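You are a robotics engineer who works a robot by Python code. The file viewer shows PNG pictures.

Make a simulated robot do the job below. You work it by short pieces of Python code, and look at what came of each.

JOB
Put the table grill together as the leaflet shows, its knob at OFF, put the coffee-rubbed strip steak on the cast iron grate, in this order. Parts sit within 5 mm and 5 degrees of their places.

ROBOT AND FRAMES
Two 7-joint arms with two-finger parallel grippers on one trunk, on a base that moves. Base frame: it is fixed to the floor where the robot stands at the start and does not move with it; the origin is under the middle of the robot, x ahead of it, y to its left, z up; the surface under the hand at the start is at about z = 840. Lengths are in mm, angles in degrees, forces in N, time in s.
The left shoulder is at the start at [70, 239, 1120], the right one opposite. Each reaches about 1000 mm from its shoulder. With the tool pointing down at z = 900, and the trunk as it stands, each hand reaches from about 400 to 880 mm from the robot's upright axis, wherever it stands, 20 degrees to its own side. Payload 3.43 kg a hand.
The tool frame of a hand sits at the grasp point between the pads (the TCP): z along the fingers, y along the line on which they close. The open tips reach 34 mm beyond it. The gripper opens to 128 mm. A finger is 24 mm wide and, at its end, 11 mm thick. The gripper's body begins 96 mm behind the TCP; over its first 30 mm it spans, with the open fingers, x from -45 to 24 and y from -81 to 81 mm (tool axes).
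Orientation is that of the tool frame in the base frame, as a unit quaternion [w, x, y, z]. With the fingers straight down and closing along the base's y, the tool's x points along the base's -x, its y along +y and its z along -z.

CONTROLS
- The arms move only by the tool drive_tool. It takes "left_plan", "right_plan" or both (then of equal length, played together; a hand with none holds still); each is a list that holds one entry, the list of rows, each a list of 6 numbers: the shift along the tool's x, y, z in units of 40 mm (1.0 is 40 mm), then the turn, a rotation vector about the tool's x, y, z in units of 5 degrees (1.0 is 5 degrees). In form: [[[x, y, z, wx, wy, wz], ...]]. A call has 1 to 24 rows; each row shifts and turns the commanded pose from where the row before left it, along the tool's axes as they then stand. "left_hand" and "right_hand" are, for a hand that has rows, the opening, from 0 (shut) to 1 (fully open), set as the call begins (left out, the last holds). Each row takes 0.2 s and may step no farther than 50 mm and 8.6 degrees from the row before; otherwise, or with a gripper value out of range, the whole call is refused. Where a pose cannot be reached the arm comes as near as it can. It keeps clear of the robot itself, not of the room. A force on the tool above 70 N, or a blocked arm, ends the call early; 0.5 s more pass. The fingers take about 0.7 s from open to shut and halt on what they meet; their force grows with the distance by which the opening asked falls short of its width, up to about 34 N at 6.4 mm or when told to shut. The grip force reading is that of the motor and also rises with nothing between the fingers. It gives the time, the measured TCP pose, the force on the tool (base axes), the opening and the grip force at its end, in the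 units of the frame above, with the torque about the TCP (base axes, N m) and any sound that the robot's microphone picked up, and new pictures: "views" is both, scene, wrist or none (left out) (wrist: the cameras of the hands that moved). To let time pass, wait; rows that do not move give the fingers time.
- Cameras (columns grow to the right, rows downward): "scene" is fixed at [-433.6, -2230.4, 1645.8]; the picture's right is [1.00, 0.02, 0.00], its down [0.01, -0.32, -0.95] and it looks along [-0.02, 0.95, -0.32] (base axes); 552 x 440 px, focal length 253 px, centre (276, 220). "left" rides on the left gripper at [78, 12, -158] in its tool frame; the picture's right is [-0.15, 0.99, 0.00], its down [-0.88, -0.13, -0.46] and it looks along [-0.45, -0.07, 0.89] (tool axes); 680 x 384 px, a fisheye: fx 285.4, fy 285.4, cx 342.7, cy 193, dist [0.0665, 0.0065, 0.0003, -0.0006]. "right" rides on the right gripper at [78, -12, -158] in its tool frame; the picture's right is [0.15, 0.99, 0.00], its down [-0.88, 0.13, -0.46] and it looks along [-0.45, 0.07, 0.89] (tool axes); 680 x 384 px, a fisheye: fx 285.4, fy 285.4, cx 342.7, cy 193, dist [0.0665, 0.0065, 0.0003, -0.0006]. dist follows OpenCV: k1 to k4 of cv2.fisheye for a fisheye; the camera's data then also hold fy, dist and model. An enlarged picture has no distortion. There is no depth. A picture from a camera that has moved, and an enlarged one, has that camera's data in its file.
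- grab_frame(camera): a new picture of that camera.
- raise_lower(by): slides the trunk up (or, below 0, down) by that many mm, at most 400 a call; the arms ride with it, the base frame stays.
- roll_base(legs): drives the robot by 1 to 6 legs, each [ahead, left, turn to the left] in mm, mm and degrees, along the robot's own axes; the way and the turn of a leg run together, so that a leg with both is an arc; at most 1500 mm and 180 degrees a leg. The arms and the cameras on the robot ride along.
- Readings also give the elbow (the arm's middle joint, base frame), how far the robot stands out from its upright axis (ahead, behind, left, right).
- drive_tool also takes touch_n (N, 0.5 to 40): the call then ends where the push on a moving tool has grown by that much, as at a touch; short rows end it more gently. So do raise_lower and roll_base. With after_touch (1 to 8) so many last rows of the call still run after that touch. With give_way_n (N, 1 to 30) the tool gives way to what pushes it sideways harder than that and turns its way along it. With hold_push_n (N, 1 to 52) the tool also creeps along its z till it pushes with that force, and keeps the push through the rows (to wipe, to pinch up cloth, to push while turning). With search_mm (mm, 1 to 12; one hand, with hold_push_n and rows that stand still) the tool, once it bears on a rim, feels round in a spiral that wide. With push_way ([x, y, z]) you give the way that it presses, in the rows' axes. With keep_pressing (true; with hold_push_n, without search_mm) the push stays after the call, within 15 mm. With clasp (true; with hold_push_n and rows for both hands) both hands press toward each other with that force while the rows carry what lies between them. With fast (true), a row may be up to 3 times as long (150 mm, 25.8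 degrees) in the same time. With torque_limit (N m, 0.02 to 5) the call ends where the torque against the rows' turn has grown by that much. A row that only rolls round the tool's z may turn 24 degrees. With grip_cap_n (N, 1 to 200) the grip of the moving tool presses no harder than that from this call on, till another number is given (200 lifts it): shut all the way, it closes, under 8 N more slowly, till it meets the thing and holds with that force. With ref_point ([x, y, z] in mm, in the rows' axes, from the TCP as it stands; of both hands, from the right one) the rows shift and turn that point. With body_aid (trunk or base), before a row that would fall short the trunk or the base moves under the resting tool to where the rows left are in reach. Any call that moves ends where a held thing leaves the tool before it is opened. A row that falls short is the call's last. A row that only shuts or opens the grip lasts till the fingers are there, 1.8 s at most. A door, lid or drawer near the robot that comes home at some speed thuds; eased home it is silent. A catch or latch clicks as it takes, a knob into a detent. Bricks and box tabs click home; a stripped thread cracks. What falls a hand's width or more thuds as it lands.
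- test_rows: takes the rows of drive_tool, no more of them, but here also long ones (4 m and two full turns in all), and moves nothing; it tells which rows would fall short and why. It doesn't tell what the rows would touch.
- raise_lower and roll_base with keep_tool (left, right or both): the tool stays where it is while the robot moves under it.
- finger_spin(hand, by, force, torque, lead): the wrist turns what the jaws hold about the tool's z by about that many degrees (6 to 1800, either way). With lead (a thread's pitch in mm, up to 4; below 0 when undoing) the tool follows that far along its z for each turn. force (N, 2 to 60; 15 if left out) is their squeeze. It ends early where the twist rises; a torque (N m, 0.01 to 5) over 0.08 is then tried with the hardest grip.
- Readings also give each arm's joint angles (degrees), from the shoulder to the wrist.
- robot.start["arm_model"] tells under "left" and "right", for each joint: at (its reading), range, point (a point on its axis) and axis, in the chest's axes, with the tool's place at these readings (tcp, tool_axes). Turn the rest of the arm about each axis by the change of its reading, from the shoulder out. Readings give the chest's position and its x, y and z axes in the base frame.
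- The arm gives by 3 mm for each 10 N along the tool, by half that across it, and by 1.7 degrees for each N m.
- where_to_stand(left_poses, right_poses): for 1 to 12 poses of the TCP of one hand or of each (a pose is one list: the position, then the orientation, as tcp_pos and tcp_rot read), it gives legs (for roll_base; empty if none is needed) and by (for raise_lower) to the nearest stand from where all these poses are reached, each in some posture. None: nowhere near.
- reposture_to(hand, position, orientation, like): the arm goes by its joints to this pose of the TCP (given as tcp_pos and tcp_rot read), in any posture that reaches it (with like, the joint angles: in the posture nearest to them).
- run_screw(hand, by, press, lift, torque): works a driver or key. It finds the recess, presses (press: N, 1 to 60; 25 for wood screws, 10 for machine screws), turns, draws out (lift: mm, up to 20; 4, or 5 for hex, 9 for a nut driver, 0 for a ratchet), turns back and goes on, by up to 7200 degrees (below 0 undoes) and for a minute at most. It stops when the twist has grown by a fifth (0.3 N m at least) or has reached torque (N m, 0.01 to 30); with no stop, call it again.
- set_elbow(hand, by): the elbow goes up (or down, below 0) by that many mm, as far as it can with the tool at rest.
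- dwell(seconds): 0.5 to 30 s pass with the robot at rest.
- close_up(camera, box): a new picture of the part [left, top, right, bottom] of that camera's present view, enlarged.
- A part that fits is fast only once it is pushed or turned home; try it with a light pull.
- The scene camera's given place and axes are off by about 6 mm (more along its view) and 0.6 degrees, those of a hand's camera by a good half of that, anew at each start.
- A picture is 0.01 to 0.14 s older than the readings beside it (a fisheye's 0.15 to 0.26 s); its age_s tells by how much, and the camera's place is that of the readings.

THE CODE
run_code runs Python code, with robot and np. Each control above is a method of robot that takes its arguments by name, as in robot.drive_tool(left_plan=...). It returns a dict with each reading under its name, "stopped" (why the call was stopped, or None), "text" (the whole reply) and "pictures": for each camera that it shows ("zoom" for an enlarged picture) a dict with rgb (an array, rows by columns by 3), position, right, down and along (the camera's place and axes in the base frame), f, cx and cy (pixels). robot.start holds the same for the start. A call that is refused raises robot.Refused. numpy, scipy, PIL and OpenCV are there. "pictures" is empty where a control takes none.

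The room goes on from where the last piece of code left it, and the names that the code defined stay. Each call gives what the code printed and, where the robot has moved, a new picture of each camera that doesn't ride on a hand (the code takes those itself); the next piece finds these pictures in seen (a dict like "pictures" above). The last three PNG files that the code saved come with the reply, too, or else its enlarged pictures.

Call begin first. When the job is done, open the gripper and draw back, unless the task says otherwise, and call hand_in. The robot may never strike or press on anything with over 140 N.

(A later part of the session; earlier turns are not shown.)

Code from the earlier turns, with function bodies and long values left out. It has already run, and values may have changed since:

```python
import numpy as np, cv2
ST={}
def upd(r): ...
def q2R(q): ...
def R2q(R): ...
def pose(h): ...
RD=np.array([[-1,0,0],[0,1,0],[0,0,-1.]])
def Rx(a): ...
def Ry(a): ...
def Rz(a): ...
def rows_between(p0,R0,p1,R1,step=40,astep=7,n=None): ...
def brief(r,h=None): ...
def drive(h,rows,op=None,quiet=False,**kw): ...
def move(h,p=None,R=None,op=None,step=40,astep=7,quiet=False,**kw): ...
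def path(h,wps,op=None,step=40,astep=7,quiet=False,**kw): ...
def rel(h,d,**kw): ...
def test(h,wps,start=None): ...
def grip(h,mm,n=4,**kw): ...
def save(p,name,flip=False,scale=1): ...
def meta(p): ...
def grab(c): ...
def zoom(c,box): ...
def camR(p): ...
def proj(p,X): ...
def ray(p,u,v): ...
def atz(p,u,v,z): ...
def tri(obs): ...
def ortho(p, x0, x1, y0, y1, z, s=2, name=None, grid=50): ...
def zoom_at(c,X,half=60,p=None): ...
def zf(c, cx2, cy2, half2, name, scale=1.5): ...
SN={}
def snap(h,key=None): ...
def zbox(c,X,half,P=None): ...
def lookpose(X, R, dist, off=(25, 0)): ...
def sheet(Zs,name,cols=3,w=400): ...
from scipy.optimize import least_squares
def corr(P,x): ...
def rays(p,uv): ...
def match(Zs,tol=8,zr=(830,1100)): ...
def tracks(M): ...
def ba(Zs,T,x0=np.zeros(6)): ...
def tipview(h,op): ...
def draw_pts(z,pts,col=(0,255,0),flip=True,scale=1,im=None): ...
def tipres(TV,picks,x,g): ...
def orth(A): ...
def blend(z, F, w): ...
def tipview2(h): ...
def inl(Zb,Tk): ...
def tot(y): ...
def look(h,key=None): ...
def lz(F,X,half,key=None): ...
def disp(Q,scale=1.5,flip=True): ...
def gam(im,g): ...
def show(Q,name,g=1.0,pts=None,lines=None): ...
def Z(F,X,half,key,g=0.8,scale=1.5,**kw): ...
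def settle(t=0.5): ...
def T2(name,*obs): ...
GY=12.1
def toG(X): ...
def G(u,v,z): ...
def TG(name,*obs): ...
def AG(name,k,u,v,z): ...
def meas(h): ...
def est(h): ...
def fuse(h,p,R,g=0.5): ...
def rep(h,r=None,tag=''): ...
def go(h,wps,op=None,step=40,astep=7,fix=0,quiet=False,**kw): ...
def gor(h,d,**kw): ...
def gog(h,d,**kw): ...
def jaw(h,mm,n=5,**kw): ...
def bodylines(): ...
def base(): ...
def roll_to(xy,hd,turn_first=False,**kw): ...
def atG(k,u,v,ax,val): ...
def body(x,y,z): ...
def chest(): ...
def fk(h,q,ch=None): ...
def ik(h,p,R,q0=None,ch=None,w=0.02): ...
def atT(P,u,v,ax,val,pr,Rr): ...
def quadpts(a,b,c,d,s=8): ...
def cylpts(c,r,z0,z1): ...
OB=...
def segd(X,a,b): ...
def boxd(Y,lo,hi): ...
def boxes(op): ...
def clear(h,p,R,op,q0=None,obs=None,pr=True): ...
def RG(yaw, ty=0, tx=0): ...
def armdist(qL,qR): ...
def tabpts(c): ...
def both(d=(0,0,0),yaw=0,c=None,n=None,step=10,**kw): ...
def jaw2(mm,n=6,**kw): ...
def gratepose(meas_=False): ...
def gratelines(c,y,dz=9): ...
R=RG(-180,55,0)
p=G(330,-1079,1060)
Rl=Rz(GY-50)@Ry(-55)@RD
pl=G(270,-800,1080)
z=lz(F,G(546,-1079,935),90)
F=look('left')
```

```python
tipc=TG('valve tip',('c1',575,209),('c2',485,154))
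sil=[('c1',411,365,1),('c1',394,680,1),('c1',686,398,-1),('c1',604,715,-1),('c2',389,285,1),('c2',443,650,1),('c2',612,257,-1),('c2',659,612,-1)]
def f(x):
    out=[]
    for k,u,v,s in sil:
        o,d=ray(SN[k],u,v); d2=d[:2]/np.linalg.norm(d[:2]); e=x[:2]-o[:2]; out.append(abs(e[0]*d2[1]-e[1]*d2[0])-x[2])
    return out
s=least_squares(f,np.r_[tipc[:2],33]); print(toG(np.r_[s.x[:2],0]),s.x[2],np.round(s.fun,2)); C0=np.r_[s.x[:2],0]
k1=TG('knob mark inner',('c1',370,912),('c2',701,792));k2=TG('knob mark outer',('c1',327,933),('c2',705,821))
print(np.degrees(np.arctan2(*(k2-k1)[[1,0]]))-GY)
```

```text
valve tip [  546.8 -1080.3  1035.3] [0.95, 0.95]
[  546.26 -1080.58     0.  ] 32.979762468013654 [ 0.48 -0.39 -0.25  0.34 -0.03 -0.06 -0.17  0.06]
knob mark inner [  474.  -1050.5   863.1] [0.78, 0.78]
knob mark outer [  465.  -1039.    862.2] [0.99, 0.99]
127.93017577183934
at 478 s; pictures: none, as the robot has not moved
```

```python
OB['can']=cylpts(C0,33,840,1035)
OB['meat']=quadpts(G(30,-1180,880),G(460,-1180,880),G(460,-1560,880),G(30,-1560,880),15)
def canpose(yaw,th,depth=6,zg=935):
    R=Rz(GY+yaw)@Ry(-(90-th))@Rz(-180)@RD
    hd=Rz(GY+yaw)@np.array([1,0,0]); 
    tip=C0+[0,0,zg]+hd*depth+np.array([0,0,-depth*np.tan(np.radians(th))])
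    return tip-R[:,2]*34,R,hd
for yaw,th in [(35,20),(45,15),(25,20)]:
    p,R,hd=canpose(yaw,th); q=None
    for w in (p-hd*110+[0,0,100],p-hd*90+[0,0,20],p): q,_=clear('right',w,R,100,q)
    test('right',[(p-hd*110+[0,0,100],R),(p-hd*90+[0,0,20],R),(p,R),(p+[0,0,100],R)])
```

```text
[  435. -1159.  1044.] ikerr 0.0 [101, 64, -121, 96, -163, -3, 75] {'leaf': ('tip-', 352), 'strut': ('tip-', 440), 'can': ('tip-', 79), 'grill': ('upper', 693), 'plate': ('body', 196), 'meat': ('tip+', 144), 'wall': ('tip+', 131), 'table': ('tip+', np.float64(181.5))}
[  451. -1147.   964.] ikerr 0.0 [80, 61, -103, 90, -163, -4, 67] {'leaf': ('tip-', 346), 'strut': ('tip-', 426), 'can': ('tip+', 62), 'grill': ('upper', 693), 'plate': ('body', 133), 'meat': ('tip+', 74), 'wall': ('tip+', 115), 'table': ('tip+', np.float64(101.5))}
[  525. -1095.   944.] ikerr 0.0 [79, 48, -103, 76, -162, -6, 68] {'leaf': ('tip-', 316), 'strut': ('tip-', 380), 'can': ('tip-', 17), 'grill': ('tip-', 677), 'plate': ('body', 138), 'meat': ('body', 55), 'wall': ('tip+', 41), 'table': ('tip+', np.float64(81.5))}
5 rows: every row is in reach
[  449. -1177.  1042.] ikerr 0.0 [95, 62, -117, 83, -163, -25, 71] {'leaf': ('tip-', 372), 'strut': ('tip-', 461), 'can': ('tip+', 80), 'grill': ('upper', 693), 'plate': ('body', 211), 'meat': ('body', 144), 'wall': ('tip+', 113), 'table': ('tip+', np.float64(181.8))}
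[  464. -1163.   962.] ikerr 0.0 [82, 58, -109, 76, -158, -26, 61] {'leaf': ('tip-', 364), 'strut': ('tip-', 445), 'can': ('tip-', 62), 'grill': ('upper', 693), 'plate': ('body', 159), 'meat': ('body', 64), 'wall': ('tip+', 99), 'table': ('tip+', np.float64(101.8))}
[  527. -1100.   942.] ikerr 0.0 [79, 45, -107, 64, -156, -26, 61] {'leaf': ('tip-', 318), 'strut': ('tip-', 385), 'can': ('tip+', 17), 'grill': ('tip-', 679), 'plate': ('body', 152), 'meat': ('body', 44), 'wall': ('tip+', 35), 'table': ('tip+', np.float64(81.8))}
5 rows: every row is in reach
[  423. -1138.  1044.] ikerr 0.0 [90, 66, -105, 107, -163, 18, 74] {'leaf': ('tip-', 331), 'strut': ('tip-', 420), 'can': ('tip-', 79), 'grill': ('upper', 693), 'plate': ('body', 179), 'meat': ('tip+', 142), 'wall': ('tip+', 149), 'table': ('tip+', np.float64(181.5))}
[  441. -1130.   964.] ikerr 0.0 [65, 61, -82, 100, -163, 17, 63] {'leaf': ('tip-', 329), 'strut': ('tip-', 409), 'can': ('tip+', 61), 'grill': ('tip-', 686), 'plate': ('body', 110), 'meat': ('tip+', 69), 'wall': ('tip+', 131), 'table': ('tip+', np.float64(101.5))}
[  523. -1092.   944.] ikerr 0.0 [69, 49, -87, 83, -160, 12, 61] {'leaf': ('fing-', 312), 'strut': ('tip-', 378), 'can': ('tip-', 17), 'grill': ('fing-', 675), 'plate': ('body', 121), 'meat': ('body', 55), 'wall': ('tip+', 49), 'table': ('tip+', np.float64(81.5))}
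4 rows: every row is in reach
at 478 s; pictures: scene
```

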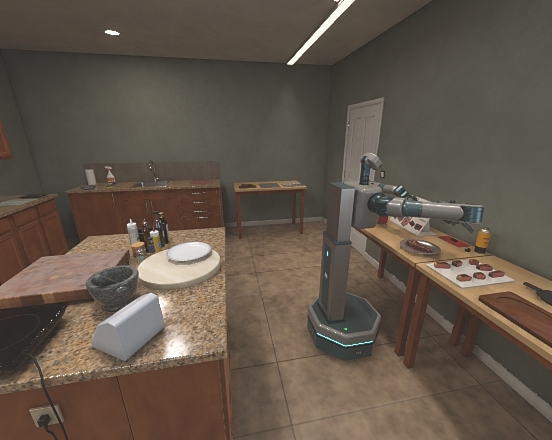

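```python
pc,Rc,hd=canpose(45,15,depth=7)
go('right',(pc-hd*130+[0,0,140],Rc),op=100,step=15,astep=3); print(ST['right_joint angles'],toG(ST['right_elbow']))
go('right',(pc-hd*90+[0,0,20],Rc),step=12,fix=1); print(ST['right_joint angles'],toG(ST['right_elbow']))
settle(); F=look('right'); 
ring=[[C0+[33*np.cos(a),33*np.sin(a),z] for a in np.linspace(0,2*np.pi,25)] for z in (840,935,1000)]
show(disp(F,2,flip=False),'r.png',lines=ring)
z=zoom('scene',[420,170,530,258]);save(z,'b.png',scale=2)
```

```text
right p [ 908.7 -668.6 1082. ] G [  436.3 -1190.4  1082. ] F [-0.1, -0.5, 0.5] T [-0.01, 0.0, 0.02] op 100.2 gf 0.1
[117.1, 59.8, -144.2, 87.1, -140.8, -29.1, 57.0] [  -25.5  -1410.78  1298.5 ]
 right p [ 930.9 -635.2  962. ] G [  464.9 -1162.4   962. ] F [0.1, 0.2, 0.3] T [0.01, 0.02, 0.02] op 100.2 gf 0.0
[92.6, 54.7, -128.8, 77.3, -133.8, -30.5, 43.3] [   29.26 -1382.43  1215.3 ]
at 486 s; pictures: scene, r.png, b.png
```

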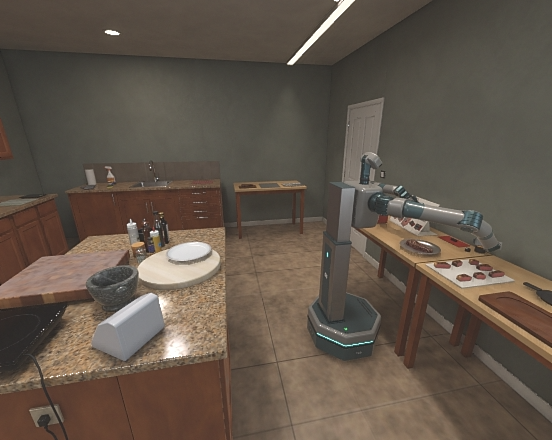

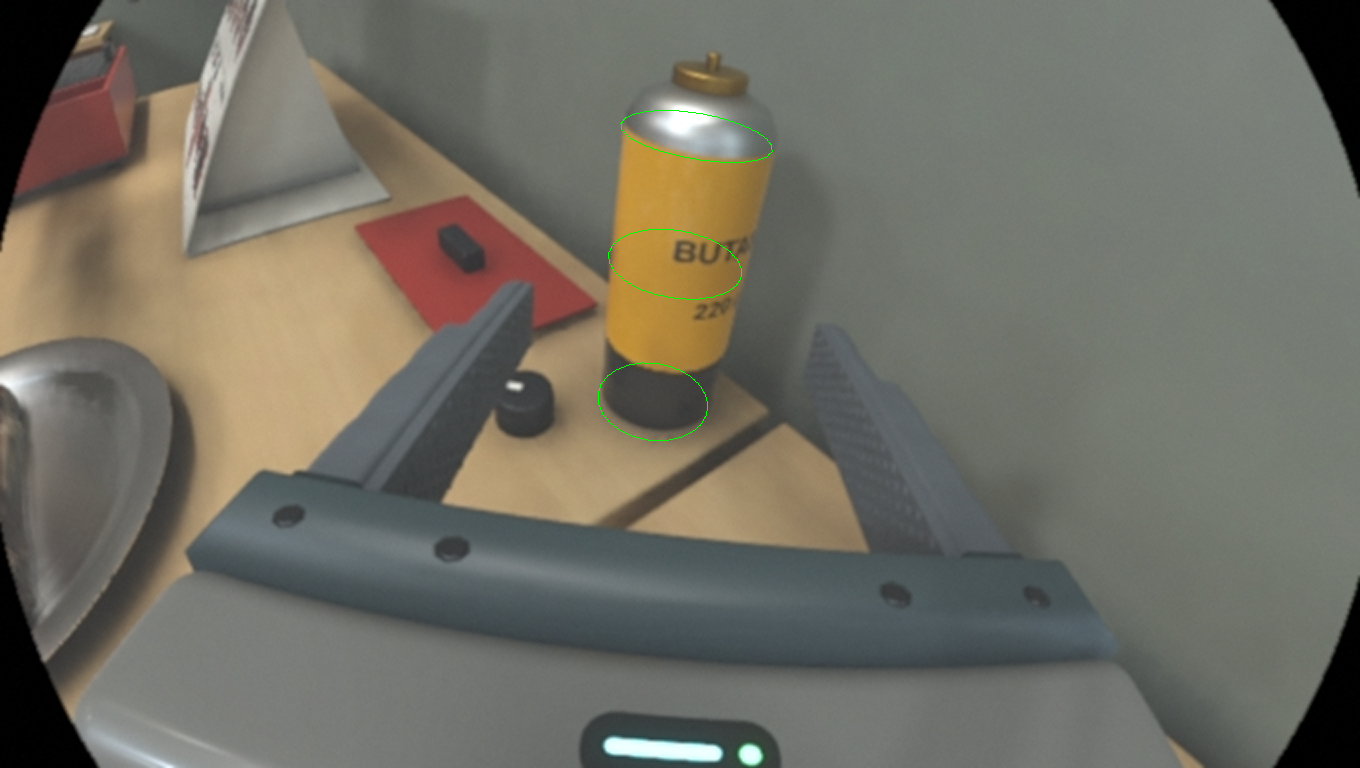

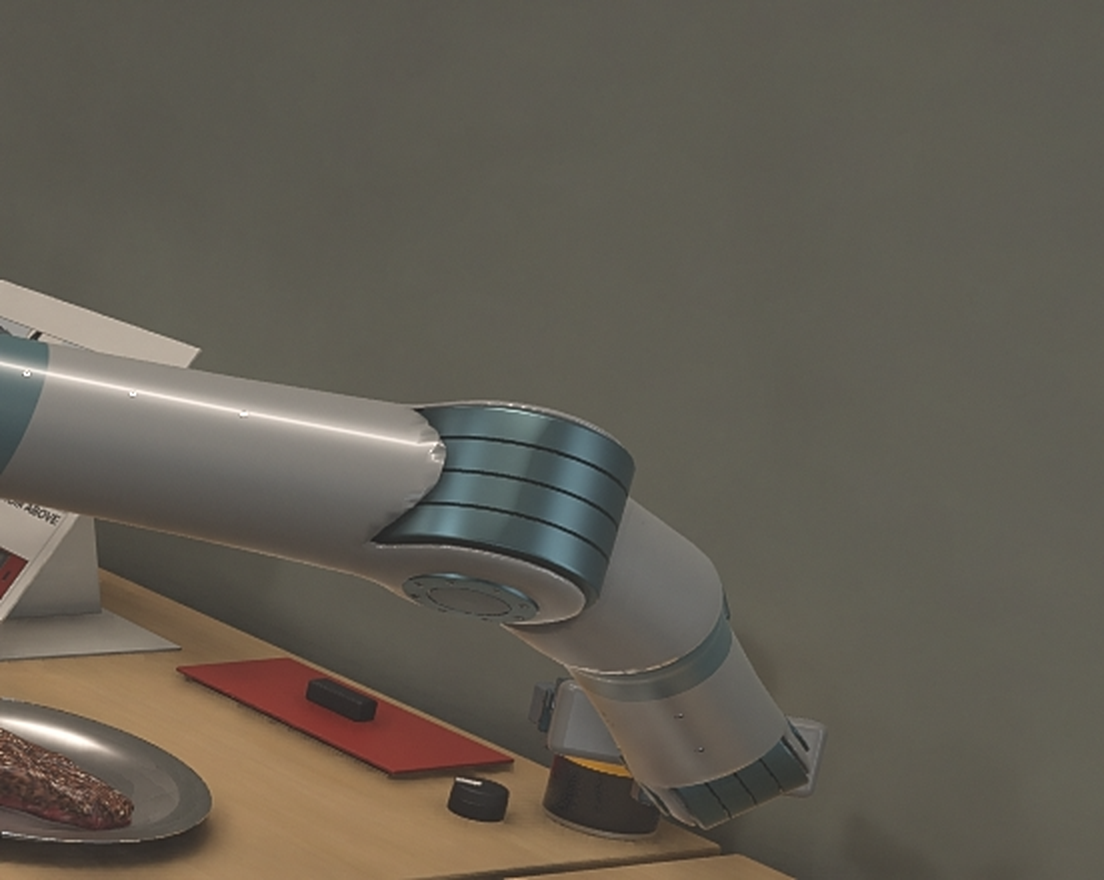

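```python
go('right',(pc-hd*25,Rc),step=6,touch_n=3,fix=1); settle()
F=look('right'); z=lz(F,C0+[0,0,925],150); SN['c3']=disp(z,1.5,flip=False); show(SN['c3'],'c3.png',g=0.8,lines=ring)
```

```text
right p [ 965.7 -580.9  942.2] G [  510.4 -1116.5   942.2] F [0.3, -0.2, 0.1] T [0.01, 0.04, -0.02] op 100.2 gf 0.1
at 490 s; pictures: scene, c3.png
```

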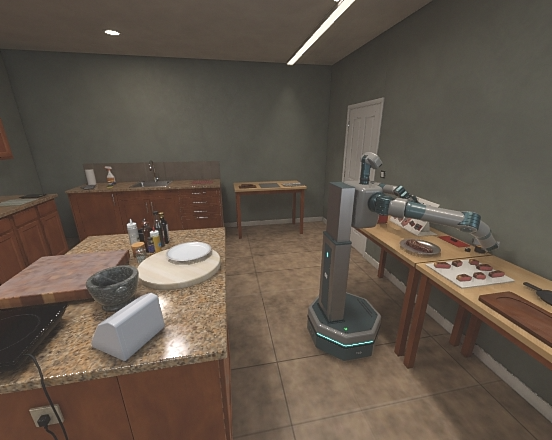

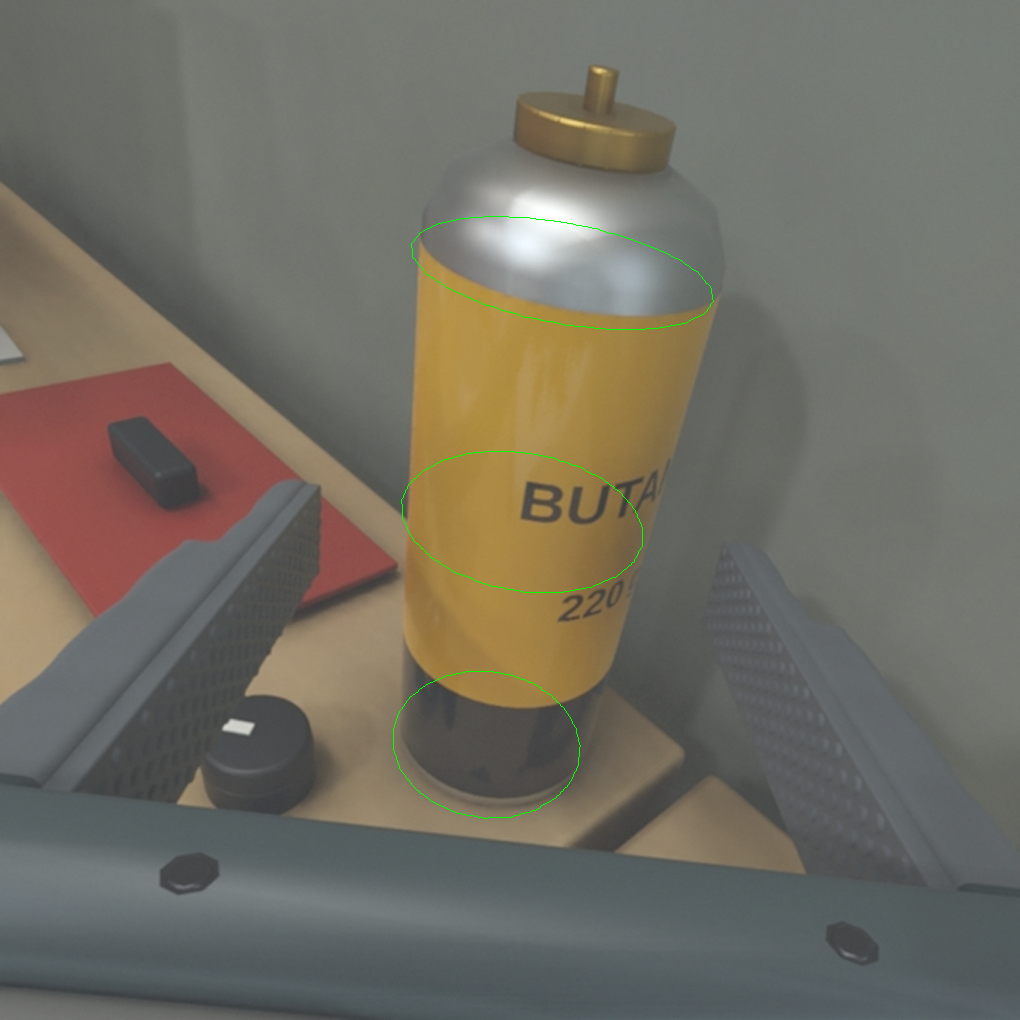

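```python
P=SN['c3']
sil=[(418,262),(411,450),(404,640),(719,297),(667,470),(614,660)]
def axisfit(P,sil,c0,r=33):
    def f(x):
        a=np.array([x[2],x[3],1.]);a/=np.linalg.norm(a); c=np.array([x[0],x[1],935]); out=[]
        for u,v in sil:
            o,d=ray(P,u,v); n=np.cross(d,a);n/=np.linalg.norm(n); out.append(abs((c-o)@n)-r)
        return np.r_[np.array(out)/0.2,x[2:]/0.006]
    s=least_squares(f,np.r_[c0[:2],0,0]); return s.x,s.fun
x,fn=axisfit(P,sil,C0); Cn=np.array([x[0],x[1],0]); print(Rz(-GY-45)@(Cn-C0),np.degrees(x[2:]),fn)
print('bottom front',Rz(-GY-45)@(atz(P,505,806,840.5)-C0))
o,d=ray(P,603,68); t=(Cn[:2]-o[:2])@d[:2]/(d[:2]@d[:2]); print('tip z',(o+d*t)[2])
print(P['tcp'][0]-est('right')[0])
```

```text
[ 2.49 -1.72  0.  ] [-0.31  0.18] [ 0.19  0.05 -0.26  0.86 -1.56  0.68 -0.9   0.53]
bottom front [-27.79  -7.83 840.5 ]
tip z 1035.6874208443583
[-0.04  0.12  0.33]
at 490 s; pictures: none, as the robot has not moved
```

```python
pc2=pc+(Cn-C0)+hd*0.5
r=go('right',(pc2,Rc),step=4,touch_n=3,fix=1)
jaw('right',74,n=3); jaw('right',0,n=6,grip_cap_n=200)
pgr,Rgr=meas('right')
CT={'bot':Rgr.T@(Cn+[0,0,840]-pgr),'top':Rgr.T@(Cn+[0,0,1035]-pgr)}; print(CT)
gor('right',[0,0,20],step=4); r=settle(1); rep('right',r)
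F=look('right'); z=lz(F,C0+[0,0,955],170); SN['c4']=disp(z,1.5,flip=False); show(SN['c4'],'c4.png',g=0.8)
F=look('left'); Z(F,G(546,-1079,955),70,'c5',g=0.8);
```

```text
right p [ 982.  -558.   941.5] G [  531.1 -1097.6   941.5] F [-0.8, 0.1, 0.3] T [0.01, 0.01, -0.02] op 100.2 gf 0.1
jaw right p [ 981.8 -557.8  941.6] G [  531.  -1097.4   941.6] F [-0.1, 0.0, 0.6] T [-0.01, -0.02, 0.02] op 74.2 gf 0.1
jaw right p [ 981.7 -557.8  941.7] G [  530.8 -1097.3   941.7] F [-1.1, 0.3, 1.2] T [-0.02, 0.02, 0.02] op 65.1 gf 34.4
{'bot': array([-91.68,   1.19,  51.  ]), 'top': array([96.56,  1.36,  0.12])}
 right p [ 982.1 -558.2  961.1] G [  531.1 -1097.8   961.1] F [0.2, -0.1, -4.1] T [-0.05, 0.08, 0.0] op 65.1 gf 34.0
 right p [ 982.1 -558.2  961.1] G [  531.1 -1097.8   961.1] F [0.2, -0.1, -4.0] T [-0.07, 0.05, 0.0] op 65.1 gf 34.1
at 497 s; pictures: scene, c4.png, c5.png
```

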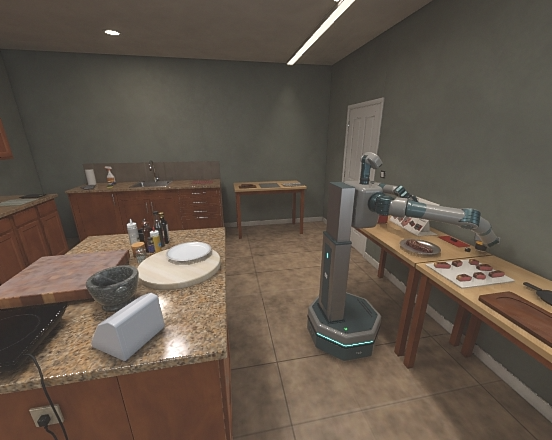

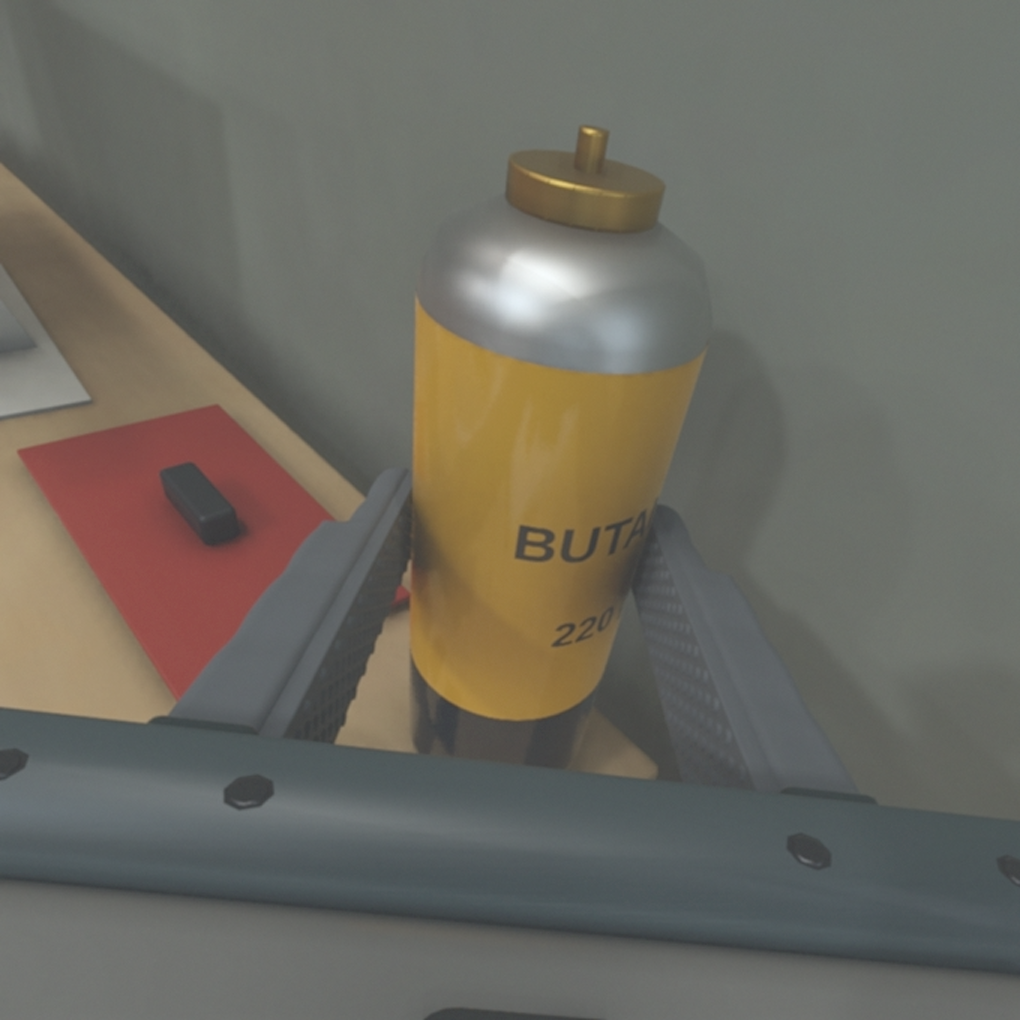

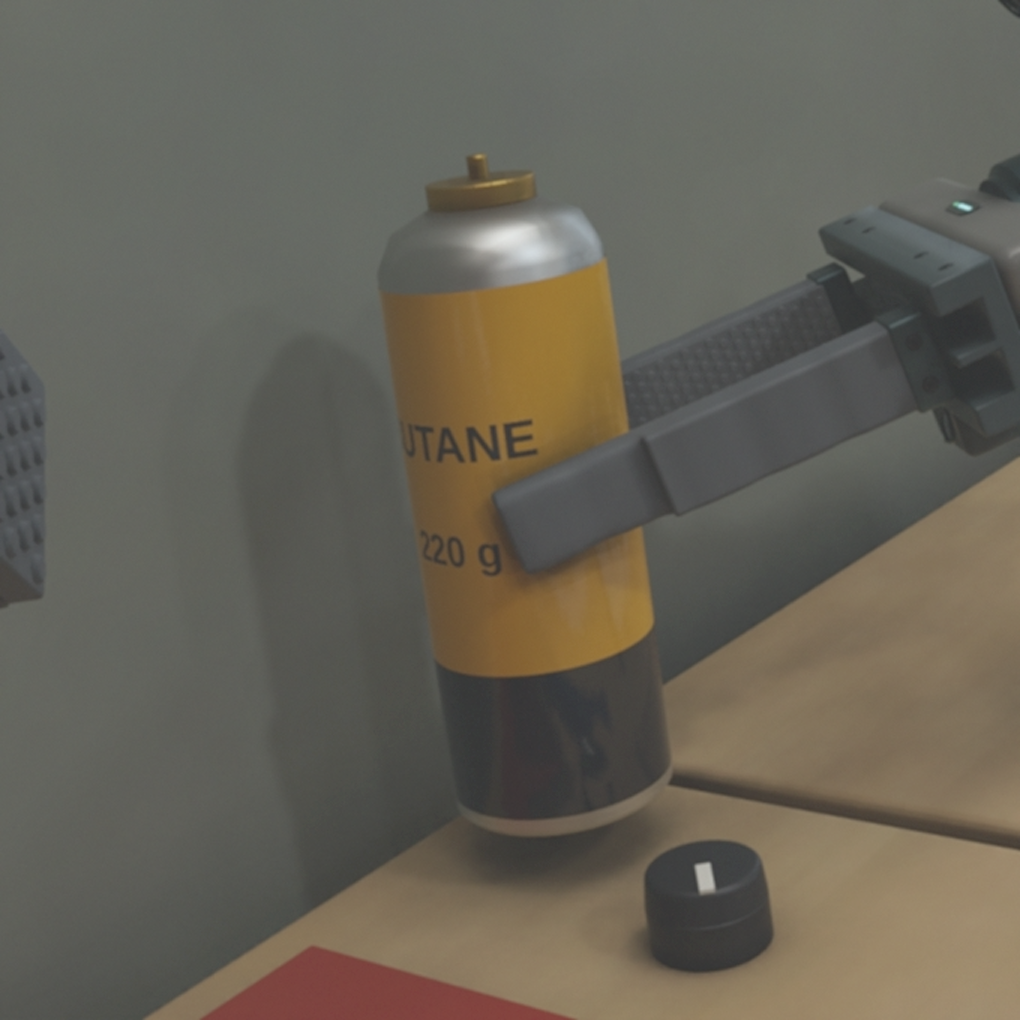

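```python
go('left',(G(120,-560,1200),RG(0,10,0)))
W=[(pc2+[0,0,120]-hd*30,Rc),(pc-hd*130+[0,0,160],Rc),(G(330,-1079,1110),RG(-180,55,0)),(G(250,-1050,1130),RG(-180,10,0)),(G(230,-1030,1130),RG(-90,10,0)),(G(220,-1020,1130),RG(0,15,0))]
test('right',W)
```

```text
left p [ 467.2 -118.7 1200.8] G [ 119.9 -560.2 1200.8] F [-0.3, -0.2, 0.0] T [-0.01, 0.0, 0.01] op 127.9 gf 0.0
14 rows: every row is in reach
at 500 s; pictures: scene
```

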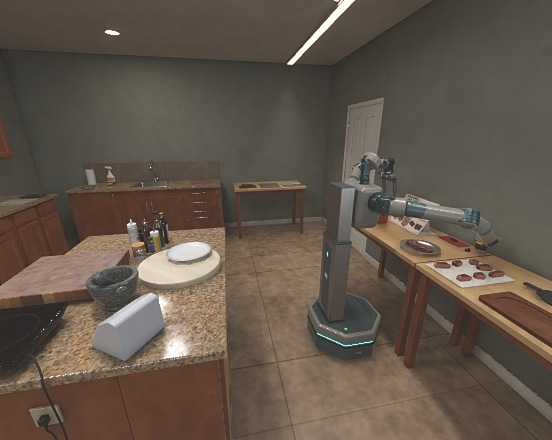

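```python
for i,w in enumerate(W):
    r=go('right',w,step=12,astep=3 if i<4 else 5); print(ST['right_joint angles'],toG(ST['right_elbow']))
    if r['stopped']: break
settle(); F=look('right'); p,R=F['tcp']; z=lz(F,p+R@np.array([30,0,15]),170); SN['c6']=disp(z,1.5,flip=False); show(SN['c6'],'c6.png',g=0.8,pts=[p+R@v for v in CT.values()])
```

```text
right p [ 965.5 -584.  1061.5] G [  509.5 -1119.6  1061.5] F [-0.1, 0.3, -3.2] T [-0.08, -0.02, 0.01] op 65.1 gf 34.2
[104.9, 48.9, -134.0, 77.2, -134.8, -26.8, 54.1] [   49.12 -1357.54  1277.3 ]
 right p [ 907.8 -668.2 1102.2] G [  435.5 -1189.8  1102.2] F [0.4, -0.3, -4.0] T [-0.1, 0.04, 0.0] op 65.1 gf 34.1
[119.3, 59.9, -144.8, 87.8, -142.3, -28.4, 59.2] [  -27.26 -1408.05  1311.  ]
 right p [ 781.4 -581.5 1110.5] G [  330.  -1078.5  1110.5] F [-0.5, -0.1, -3.7] T [-0.04, 0.06, -0.02] op 65.1 gf 34.2
[109.2, 56.6, -109.3, 131.7, -140.4, 71.0, 88.4] [    5.29 -1388.34  1300.6 ]
 right p [ 696.7 -569.7 1130.1] G [  249.7 -1049.2  1130.1] F [0.3, 0.5, -3.1] T [-0.01, -0.02, -0.02] op 65.1 gf 34.2
[119.3, 47.0, -106.2, 114.9, -79.3, 83.2, 66.0] [   34.19 -1339.41  1369.  ]
 right p [ 673.3 -555.6 1129.8] G [  229.8 -1030.5  1129.8] F [0.1, -0.3, -3.0] T [0.01, 0.01, 0.02] op 65.1 gf 34.3
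[115.4, 46.6, -100.4, 118.4, -80.4, 86.1, -18.6] [   44.83 -1337.5   1356.2 ]
 right p [ 662.1 -547.5 1129.6] G [  220.5 -1020.3  1129.6] F [-0.2, 0.5, -2.8] T [-0.03, 0.06, 0.01] op 65.1 gf 34.1
[114.1, 46.9, -97.3, 123.8, -85.6, 86.5, -102.8] [   44.93 -1337.52  1349.  ]
at 522 s; pictures: scene, c6.png
```

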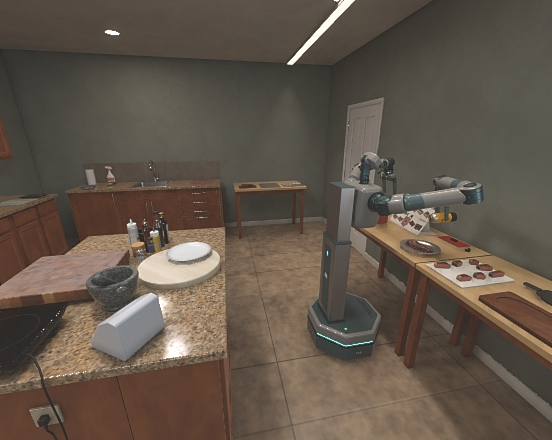

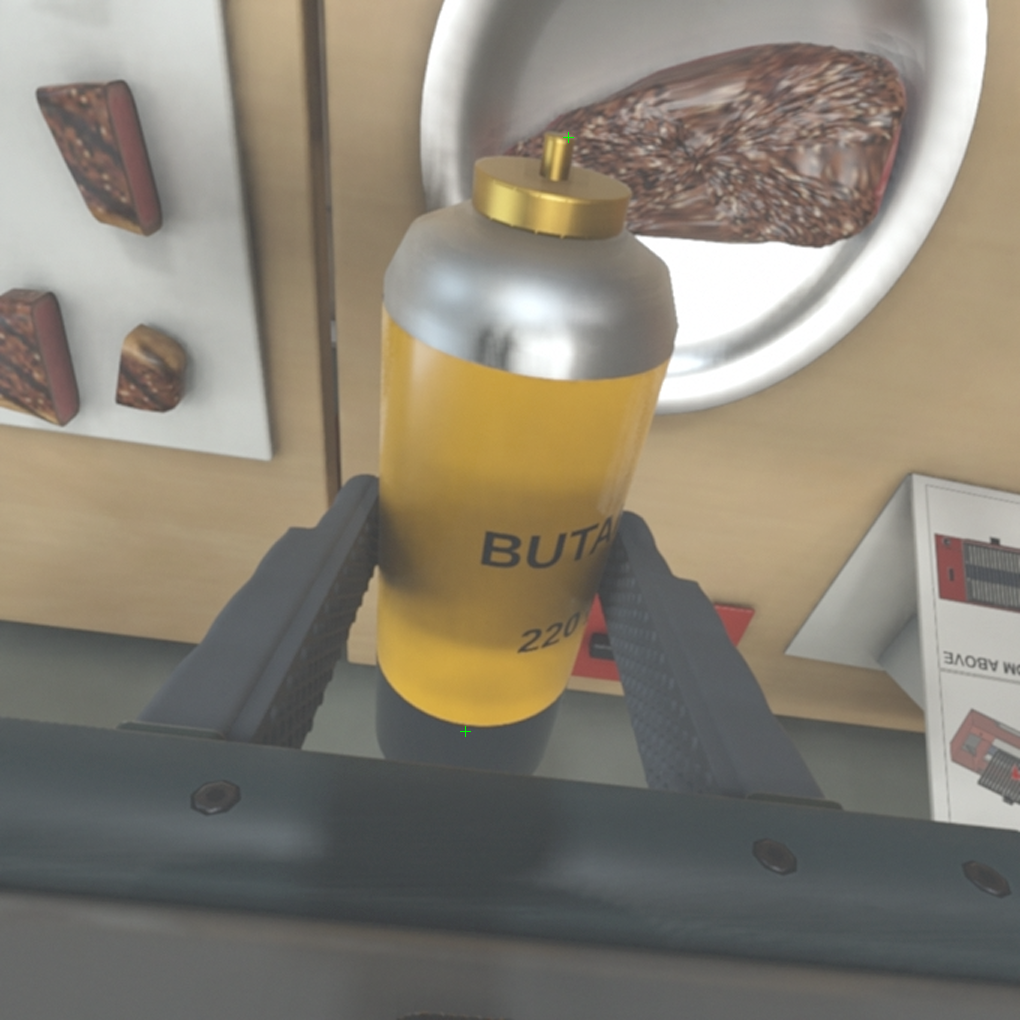

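```python
for k in CT: CT[k][1]=0
roll_to(G(-430,-200,0),GY)
a=CT['top']-CT['bot']; th=np.degrees(np.arctan2(-a[2],a[0])); print(th)
Rcp=RG(0,th,0); print(Rz(-GY)@Rcp@a)
def canp(z,u=54.3,v=-345): return G(u,v,z)-Rcp@CT['top']
go('right',[(canp(1060),Rcp),(canp(985),Rcp)],step=15,fix=2)
Rl=Rz(GY-85)@Ry(-30)@RD; pl=lookpose(G(152,-345,950),Rl,420,(-30,0)); print(toG(pl)); clear('left',pl,Rl,128); test('left',[(pl,Rl)])
Rl2=Rz(GY-40)@Ry(-35)@RD; pl2=lookpose(G(152,-345,950),Rl2,420,(-30,0)); print(toG(pl2)); clear('left',pl2,Rl2,128); test('left',[(pl2,Rl2)])
```

```text
base [-140.6  121.6   11.9] G [-424.08 -197.78    0.  ]
 left p [ 244.2  455.7 1200.7] G [  22.2   48.2 1200.7] F [0.5, -0.1, 0.7] T [-0.01, 0.01, 0.01] op 127.9 gf 0.0
 right p [ 432.1   22.9 1128.1] G [ 115.2 -414.4 1128.1] F [0.4, 0.0, -3.0] T [-0.01, -0.01, 0.0] op 65.1 gf 33.8
15.124683280640262
[-195.    0.   -0.]
 right p [ 448.7   97.8 1010.2] G [ 147.2 -344.6 1010.2] F [-0.4, 0.1, -3.2] T [0.0, 0.04, 0.02] op 65.1 gf 34.0
[ 144.21 -255.91 1200.9 ]
[ 144. -256. 1201.] ikerr 37.4 [86, 16, -54, 105, -90, 95, -171] {'leaf': ('tip+', 270), 'strut': ('tip+', 451), 'can': ('tip+', 846), 'grill': ('tip-', 231), 'plate': ('tip-', 632), 'meat': ('tip-', 939), 'wall': ('body', 406), 'table': ('elbow', np.float64(312.4))}
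3 rows: left hand would fall short: row 3 (row 3: joint 7 at its end (1 is at the shoulder); short by 27.0 mm and 7.0 degrees; another posture of the arm reaches the last pose; with body_aid the robot looks for a place from which the rows are in reach)
[  67.   -273.68 1192.15]
[  67. -274. 1192.] ikerr 0.0 [107, 18, -79, 125, -100, 81, -109] {'leaf': ('tip+', 346), 'strut': ('tip-', 499), 'can': ('tip-', 866), 'grill': ('tip-', 223), 'plate': ('tip-', 583), 'meat': ('tip-', 880), 'wall': ('tip+', 493), 'table': ('tip+', np.float64(317.4))}
3 rows: every row is in reach
at 530 s; pictures: scene
```

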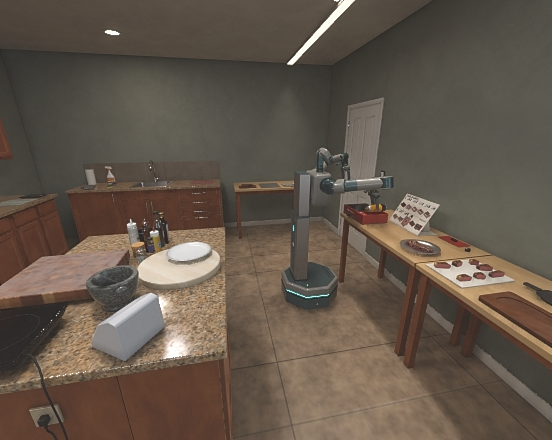

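```python
r=settle(0.5)
import inspect
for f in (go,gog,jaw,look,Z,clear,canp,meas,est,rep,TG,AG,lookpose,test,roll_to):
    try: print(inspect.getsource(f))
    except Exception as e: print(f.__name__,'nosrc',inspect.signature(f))
F=look('right'); show(disp(F,2),'a.png')
print(toG(meas('right')[0]),CT)
```

```text
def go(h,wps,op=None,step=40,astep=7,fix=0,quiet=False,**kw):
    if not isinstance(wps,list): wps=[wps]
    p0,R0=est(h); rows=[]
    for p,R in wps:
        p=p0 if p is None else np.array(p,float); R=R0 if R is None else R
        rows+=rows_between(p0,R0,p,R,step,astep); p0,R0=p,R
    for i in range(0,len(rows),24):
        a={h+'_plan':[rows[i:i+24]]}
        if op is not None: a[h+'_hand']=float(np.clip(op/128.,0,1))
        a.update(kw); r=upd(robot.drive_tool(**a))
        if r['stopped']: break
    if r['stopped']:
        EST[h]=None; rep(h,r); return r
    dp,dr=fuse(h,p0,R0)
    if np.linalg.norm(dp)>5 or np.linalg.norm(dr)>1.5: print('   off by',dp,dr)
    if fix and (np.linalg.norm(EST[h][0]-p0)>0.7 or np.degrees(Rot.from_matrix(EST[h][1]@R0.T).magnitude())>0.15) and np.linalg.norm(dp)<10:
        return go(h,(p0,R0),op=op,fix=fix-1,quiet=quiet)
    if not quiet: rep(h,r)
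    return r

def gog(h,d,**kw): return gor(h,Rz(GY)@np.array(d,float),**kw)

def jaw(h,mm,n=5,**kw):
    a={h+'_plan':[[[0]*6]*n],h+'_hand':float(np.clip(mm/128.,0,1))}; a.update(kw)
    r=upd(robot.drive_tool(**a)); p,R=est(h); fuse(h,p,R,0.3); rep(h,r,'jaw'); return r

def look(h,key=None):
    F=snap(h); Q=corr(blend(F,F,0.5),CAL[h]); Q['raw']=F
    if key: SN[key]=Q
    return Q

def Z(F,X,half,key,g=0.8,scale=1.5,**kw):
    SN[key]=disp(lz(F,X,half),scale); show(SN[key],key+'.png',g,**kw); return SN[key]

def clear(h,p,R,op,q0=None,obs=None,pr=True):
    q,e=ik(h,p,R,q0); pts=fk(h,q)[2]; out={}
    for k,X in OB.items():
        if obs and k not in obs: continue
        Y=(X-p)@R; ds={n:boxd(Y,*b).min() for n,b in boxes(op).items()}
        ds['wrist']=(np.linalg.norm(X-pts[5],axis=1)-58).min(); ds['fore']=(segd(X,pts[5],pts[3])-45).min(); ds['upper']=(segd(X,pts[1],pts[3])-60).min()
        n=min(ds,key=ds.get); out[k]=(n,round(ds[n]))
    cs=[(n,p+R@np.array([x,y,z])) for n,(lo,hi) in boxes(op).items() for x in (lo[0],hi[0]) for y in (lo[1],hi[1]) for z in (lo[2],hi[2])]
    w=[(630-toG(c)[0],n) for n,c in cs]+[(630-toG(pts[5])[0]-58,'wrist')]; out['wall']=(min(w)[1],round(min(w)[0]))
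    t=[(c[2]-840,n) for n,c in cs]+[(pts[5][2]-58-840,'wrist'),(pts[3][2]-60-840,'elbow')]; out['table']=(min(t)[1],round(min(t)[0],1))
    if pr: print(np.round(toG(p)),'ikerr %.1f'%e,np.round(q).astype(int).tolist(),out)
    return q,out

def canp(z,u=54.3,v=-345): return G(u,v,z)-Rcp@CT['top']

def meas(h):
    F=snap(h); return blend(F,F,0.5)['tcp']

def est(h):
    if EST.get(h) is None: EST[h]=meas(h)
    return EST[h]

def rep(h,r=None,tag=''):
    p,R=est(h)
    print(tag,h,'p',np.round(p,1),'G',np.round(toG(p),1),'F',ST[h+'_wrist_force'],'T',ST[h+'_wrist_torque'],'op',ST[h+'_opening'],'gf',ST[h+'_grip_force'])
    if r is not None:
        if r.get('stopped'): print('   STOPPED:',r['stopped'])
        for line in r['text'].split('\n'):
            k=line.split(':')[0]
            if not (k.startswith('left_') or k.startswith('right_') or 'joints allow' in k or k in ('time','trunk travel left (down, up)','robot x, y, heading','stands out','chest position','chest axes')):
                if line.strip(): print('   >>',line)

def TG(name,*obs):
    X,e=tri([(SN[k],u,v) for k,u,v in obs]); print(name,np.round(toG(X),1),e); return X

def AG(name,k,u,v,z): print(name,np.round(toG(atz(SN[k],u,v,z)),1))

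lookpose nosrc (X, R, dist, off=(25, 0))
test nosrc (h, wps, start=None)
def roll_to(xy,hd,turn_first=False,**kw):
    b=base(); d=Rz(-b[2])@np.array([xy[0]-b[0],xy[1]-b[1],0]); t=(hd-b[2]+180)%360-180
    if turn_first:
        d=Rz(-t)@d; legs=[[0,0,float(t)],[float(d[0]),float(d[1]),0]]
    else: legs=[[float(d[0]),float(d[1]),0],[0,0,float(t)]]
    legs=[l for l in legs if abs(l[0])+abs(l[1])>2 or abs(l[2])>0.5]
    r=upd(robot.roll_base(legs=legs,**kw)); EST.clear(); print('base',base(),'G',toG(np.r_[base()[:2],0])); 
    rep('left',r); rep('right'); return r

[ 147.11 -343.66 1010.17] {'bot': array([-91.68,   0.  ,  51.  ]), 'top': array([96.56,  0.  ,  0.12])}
at 531 s; pictures: scene, a.png
```

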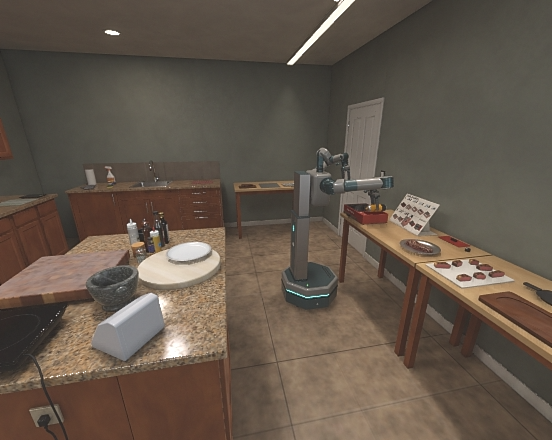

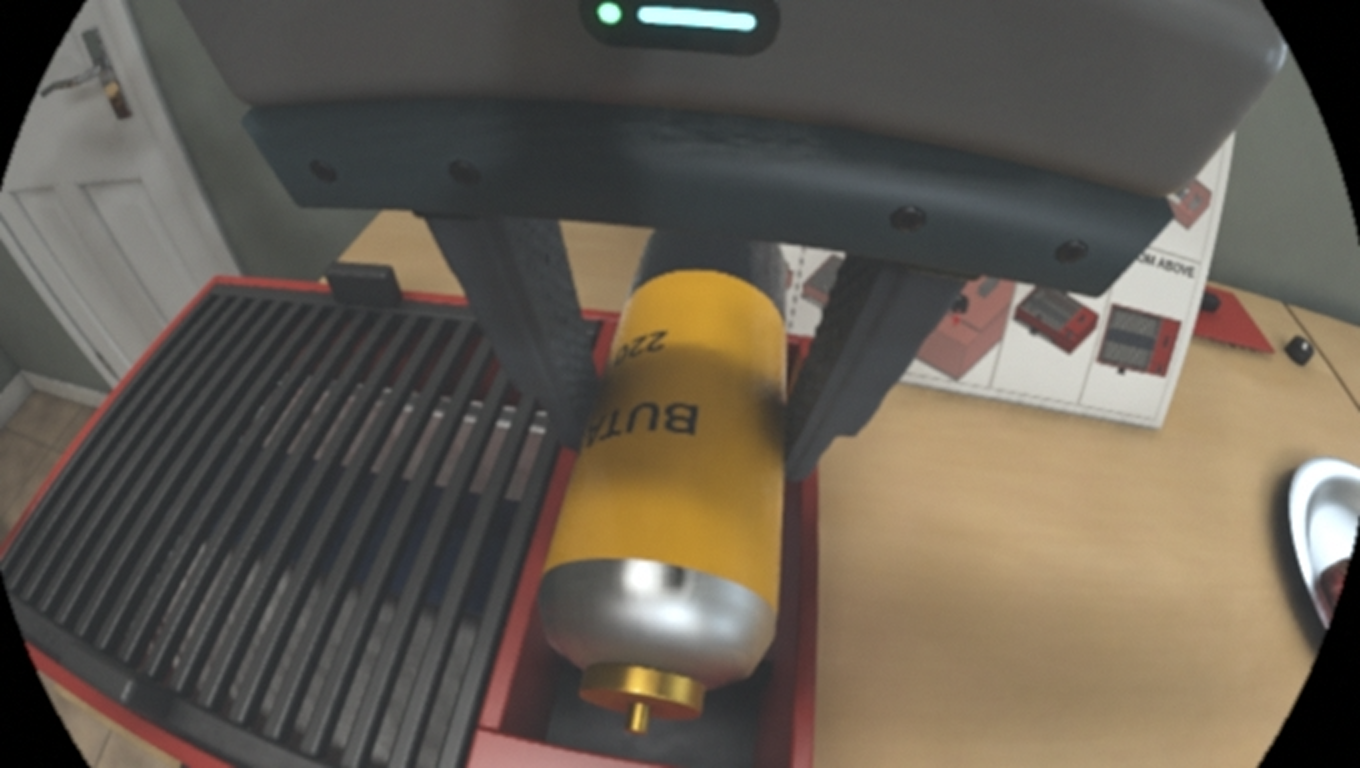

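```python
print(ST['left_joint_angles'] if 'left_joint_angles' in ST else [k for k in ST])
pR,RR=est('right')
def hand_pts(h,p,R,op):
    P=[]
    for n,(lo,hi) in boxes(op).items():
        for x in np.linspace(lo[0],hi[0],5):
            for y in np.linspace(lo[1],hi[1],5):
                for z in np.linspace(lo[2],hi[2],5): P.append(p+R@np.array([x,y,z]))
    return np.array(P)
print(boxes(65))
print(toG(est('left')[0]),est('left')[1])
print(ST['right_elbow'] if 'right_elbow' in ST else '')
```

```text
['stopped', 'text', 'time', 'left_tcp_pos', 'left_tcp_rot', 'left_wrist_force', 'left_wrist_torque', 'left_opening', 'left_grip_force', 'left_joint angles', 'left_elbow', 'right_tcp_pos', 'right_tcp_rot', 'right_wrist_force', 'right_wrist_torque', 'right_opening', 'right_grip_force', 'right_joint angles', 'right_elbow', 'trunk travel left (down, up)', 'robot x, y, heading', 'stands out', 'chest position', 'chest axes', 'arm_model', "right joints allow a turn about the tool's z of", "left joints allow a turn about the tool's z of", 'left_mean force', 'right_mean force', 'stopped in row 8 (left hand)', 'stopped in row 7 (left hand)', 'stopped in row 4 (left hand)', 'stopped in row 17 (right hand)', 'stopped in row 10 (right hand)', 'stopped in row 18 (right hand)', 'stopped in row 9 (right hand)', 'stopped in row 13 (right hand)', 'stopped in row 5 (right hand)', 'stopped in row 19 (right hand)']
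{'fing+': ([-14, 32.5, -96], [14, 47.5, -10]), 'fing-': ([-14, -47.5, -96], [14, -32.5, -10]), 'tip+': ([-12, 32.5, -10], [12, 42.5, 34]), 'tip-': ([-12, -42.5, -10], [12, -32.5, 34]), 'body': ([-45, -66, -144], [24, 66, -96]), 'ring': ([-40, -40, -200], [40, 40, -144]), 'cam': ([40, -30, -190], [102, 30, -143])}
[  22.22   48.23 1200.68] [[-0.97 -0.19  0.17]
 [-0.19  0.98  0.03]
 [-0.17 -0.   -0.99]]
[374.9, -249.9, 1295.1]
at 531 s; pictures: none, as the robot has not moved
```

```python
qR=np.array(ST['right_joint angles'],float); ptsR=fk('right',qR)[2]
HP=hand_pts('right',pR,RR,65)
def armclr(pl,Rl):
    q,e=ik('left',pl,Rl); pl_=fk('left',q)[2]; HL=hand_pts('left',pl,Rl,128)
    d1=np.min(np.linalg.norm(HL[:,None]-HP[None],axis=2))
    d2=min((segd(HL,ptsR[5],ptsR[3])-50).min(),(np.linalg.norm(HL-ptsR[5],axis=1)-60).min())
    d3=min((segd(HP,pl_[5],pl_[3])-50).min(),np.linalg.norm(pl_[5]-ptsR[5])-120)
    return round(e,1),np.round(q).astype(int).tolist(),round(d1),round(d2),round(d3),round(HL[:,2].min())
for yaw,tl,pos in [(-40,-25,(170,-130,1090)),(-45,-30,(190,-130,1080)),(-30,-25,(120,-130,1100))]:
    Rl=Rz(GY+yaw)@Ry(tl)@RD; pl=G(*pos); print(yaw,armclr(pl,Rl),toG(pl+Rl@[78,12,-158]),Rz(-GY)@Rl@[-0.45,-0.07,0.89])
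```

```text
-40 (np.float64(0.0), [97, 35, -86, 116, -98, 76, -137], 83, 103, 166, 1054) [  72.41  -32.45 1200.23] [ 0.56 -0.56 -0.62]
-45 (np.float64(0.0), [94, 38, -86, 115, -101, 70, -145], 89, 118, 182, 1045) [  94.86  -17.89 1177.83] [ 0.54 -0.64 -0.55]
-30 (np.float64(0.0), [99, 35, -85, 126, -100, 82, -117], 75, 88, 158, 1064) [   6.95  -50.87 1210.23] [ 0.64 -0.45 -0.62]
at 531 s; pictures: none, as the robot has not moved
```

```python
Rl=Rz(GY-40)@Ry(-25)@RD; pl=G(170,-130,1090)
go('left',[(G(120,-60,1160),Rl),(pl,Rl)])
settle(0.5)
FL=look('left'); show(disp(FL,2),'a.png')
```

```text
left p [ 426.4  311.9 1089.6] G [ 170.2 -130.5 1089.6] F [0.3, -0.2, -0.1] T [0.01, 0.01, 0.01] op 127.9 gf 0.0
at 534 s; pictures: scene, a.png
```

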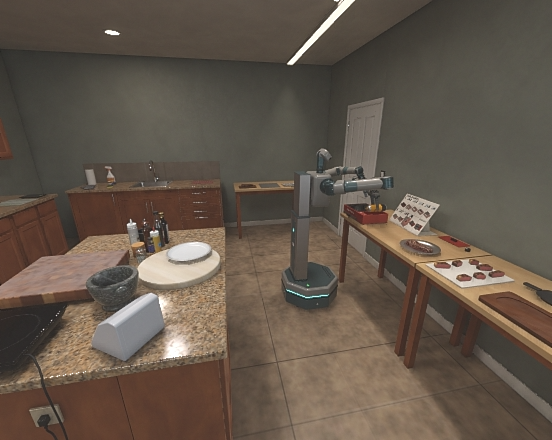

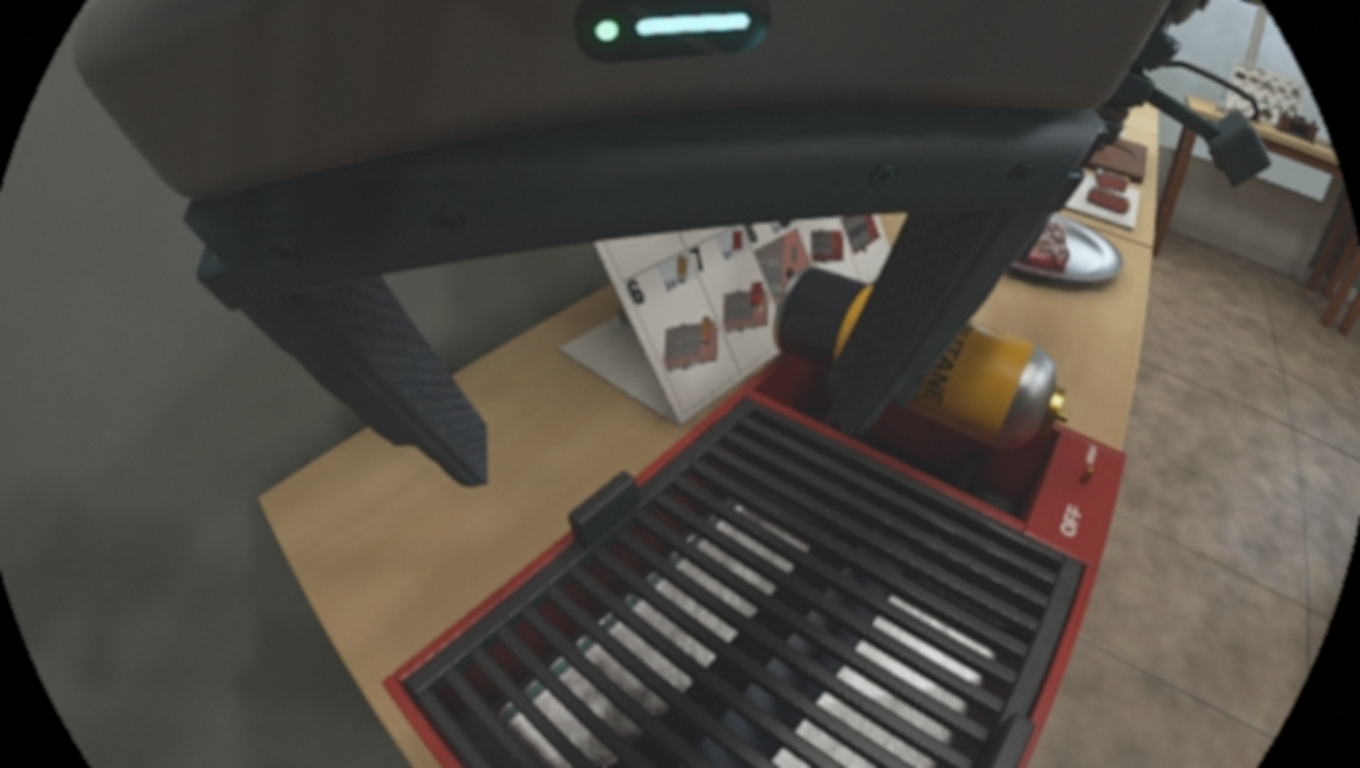

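```python
jaw('left',10)
go('right',(canp(972),Rcp),fix=1,touch_n=4)
settle(0.5)
FL=look('left'); FR=look('right')
def canlines():
    p,R=est('right'); a=p+R@CT['top']; b=p+R@CT['bot']; ax=(a-b)/np.linalg.norm(a-b); e1=np.cross(ax,[0,0,1]); e1/=np.linalg.norm(e1); e2=np.cross(ax,e1)
    t=np.linspace(0,2*np.pi,25)
    return [[a,b],[b+33*(np.cos(s)*e1+np.sin(s)*e2) for s in t]]
bay=[[G(51,-297,936.5),G(254,-297,936.5),G(254,-392.5,936.5),G(51,-392.5,936.5),G(51,-297,936.5)]]
Z(FL,G(150,-345,950),110,'a',lines=canlines()+bay); Z(FR,G(100,-345,950),130,'b',lines=canlines()+bay)
```

```text
jaw left p [ 426.5  311.9 1089.2] G [ 170.3 -130.6 1089.2] F [0.2, 0.0, 0.7] T [-0.05, 0.02, 0.02] op 10.0 gf 0.1
 right p [448.6  97.9 997.2] G [ 147.1 -344.4  997.2] F [-0.6, -0.2, -3.2] T [0.01, 0.07, 0.02] op 65.1 gf 34.0
at 538 s; pictures: scene, a.png, b.png
```

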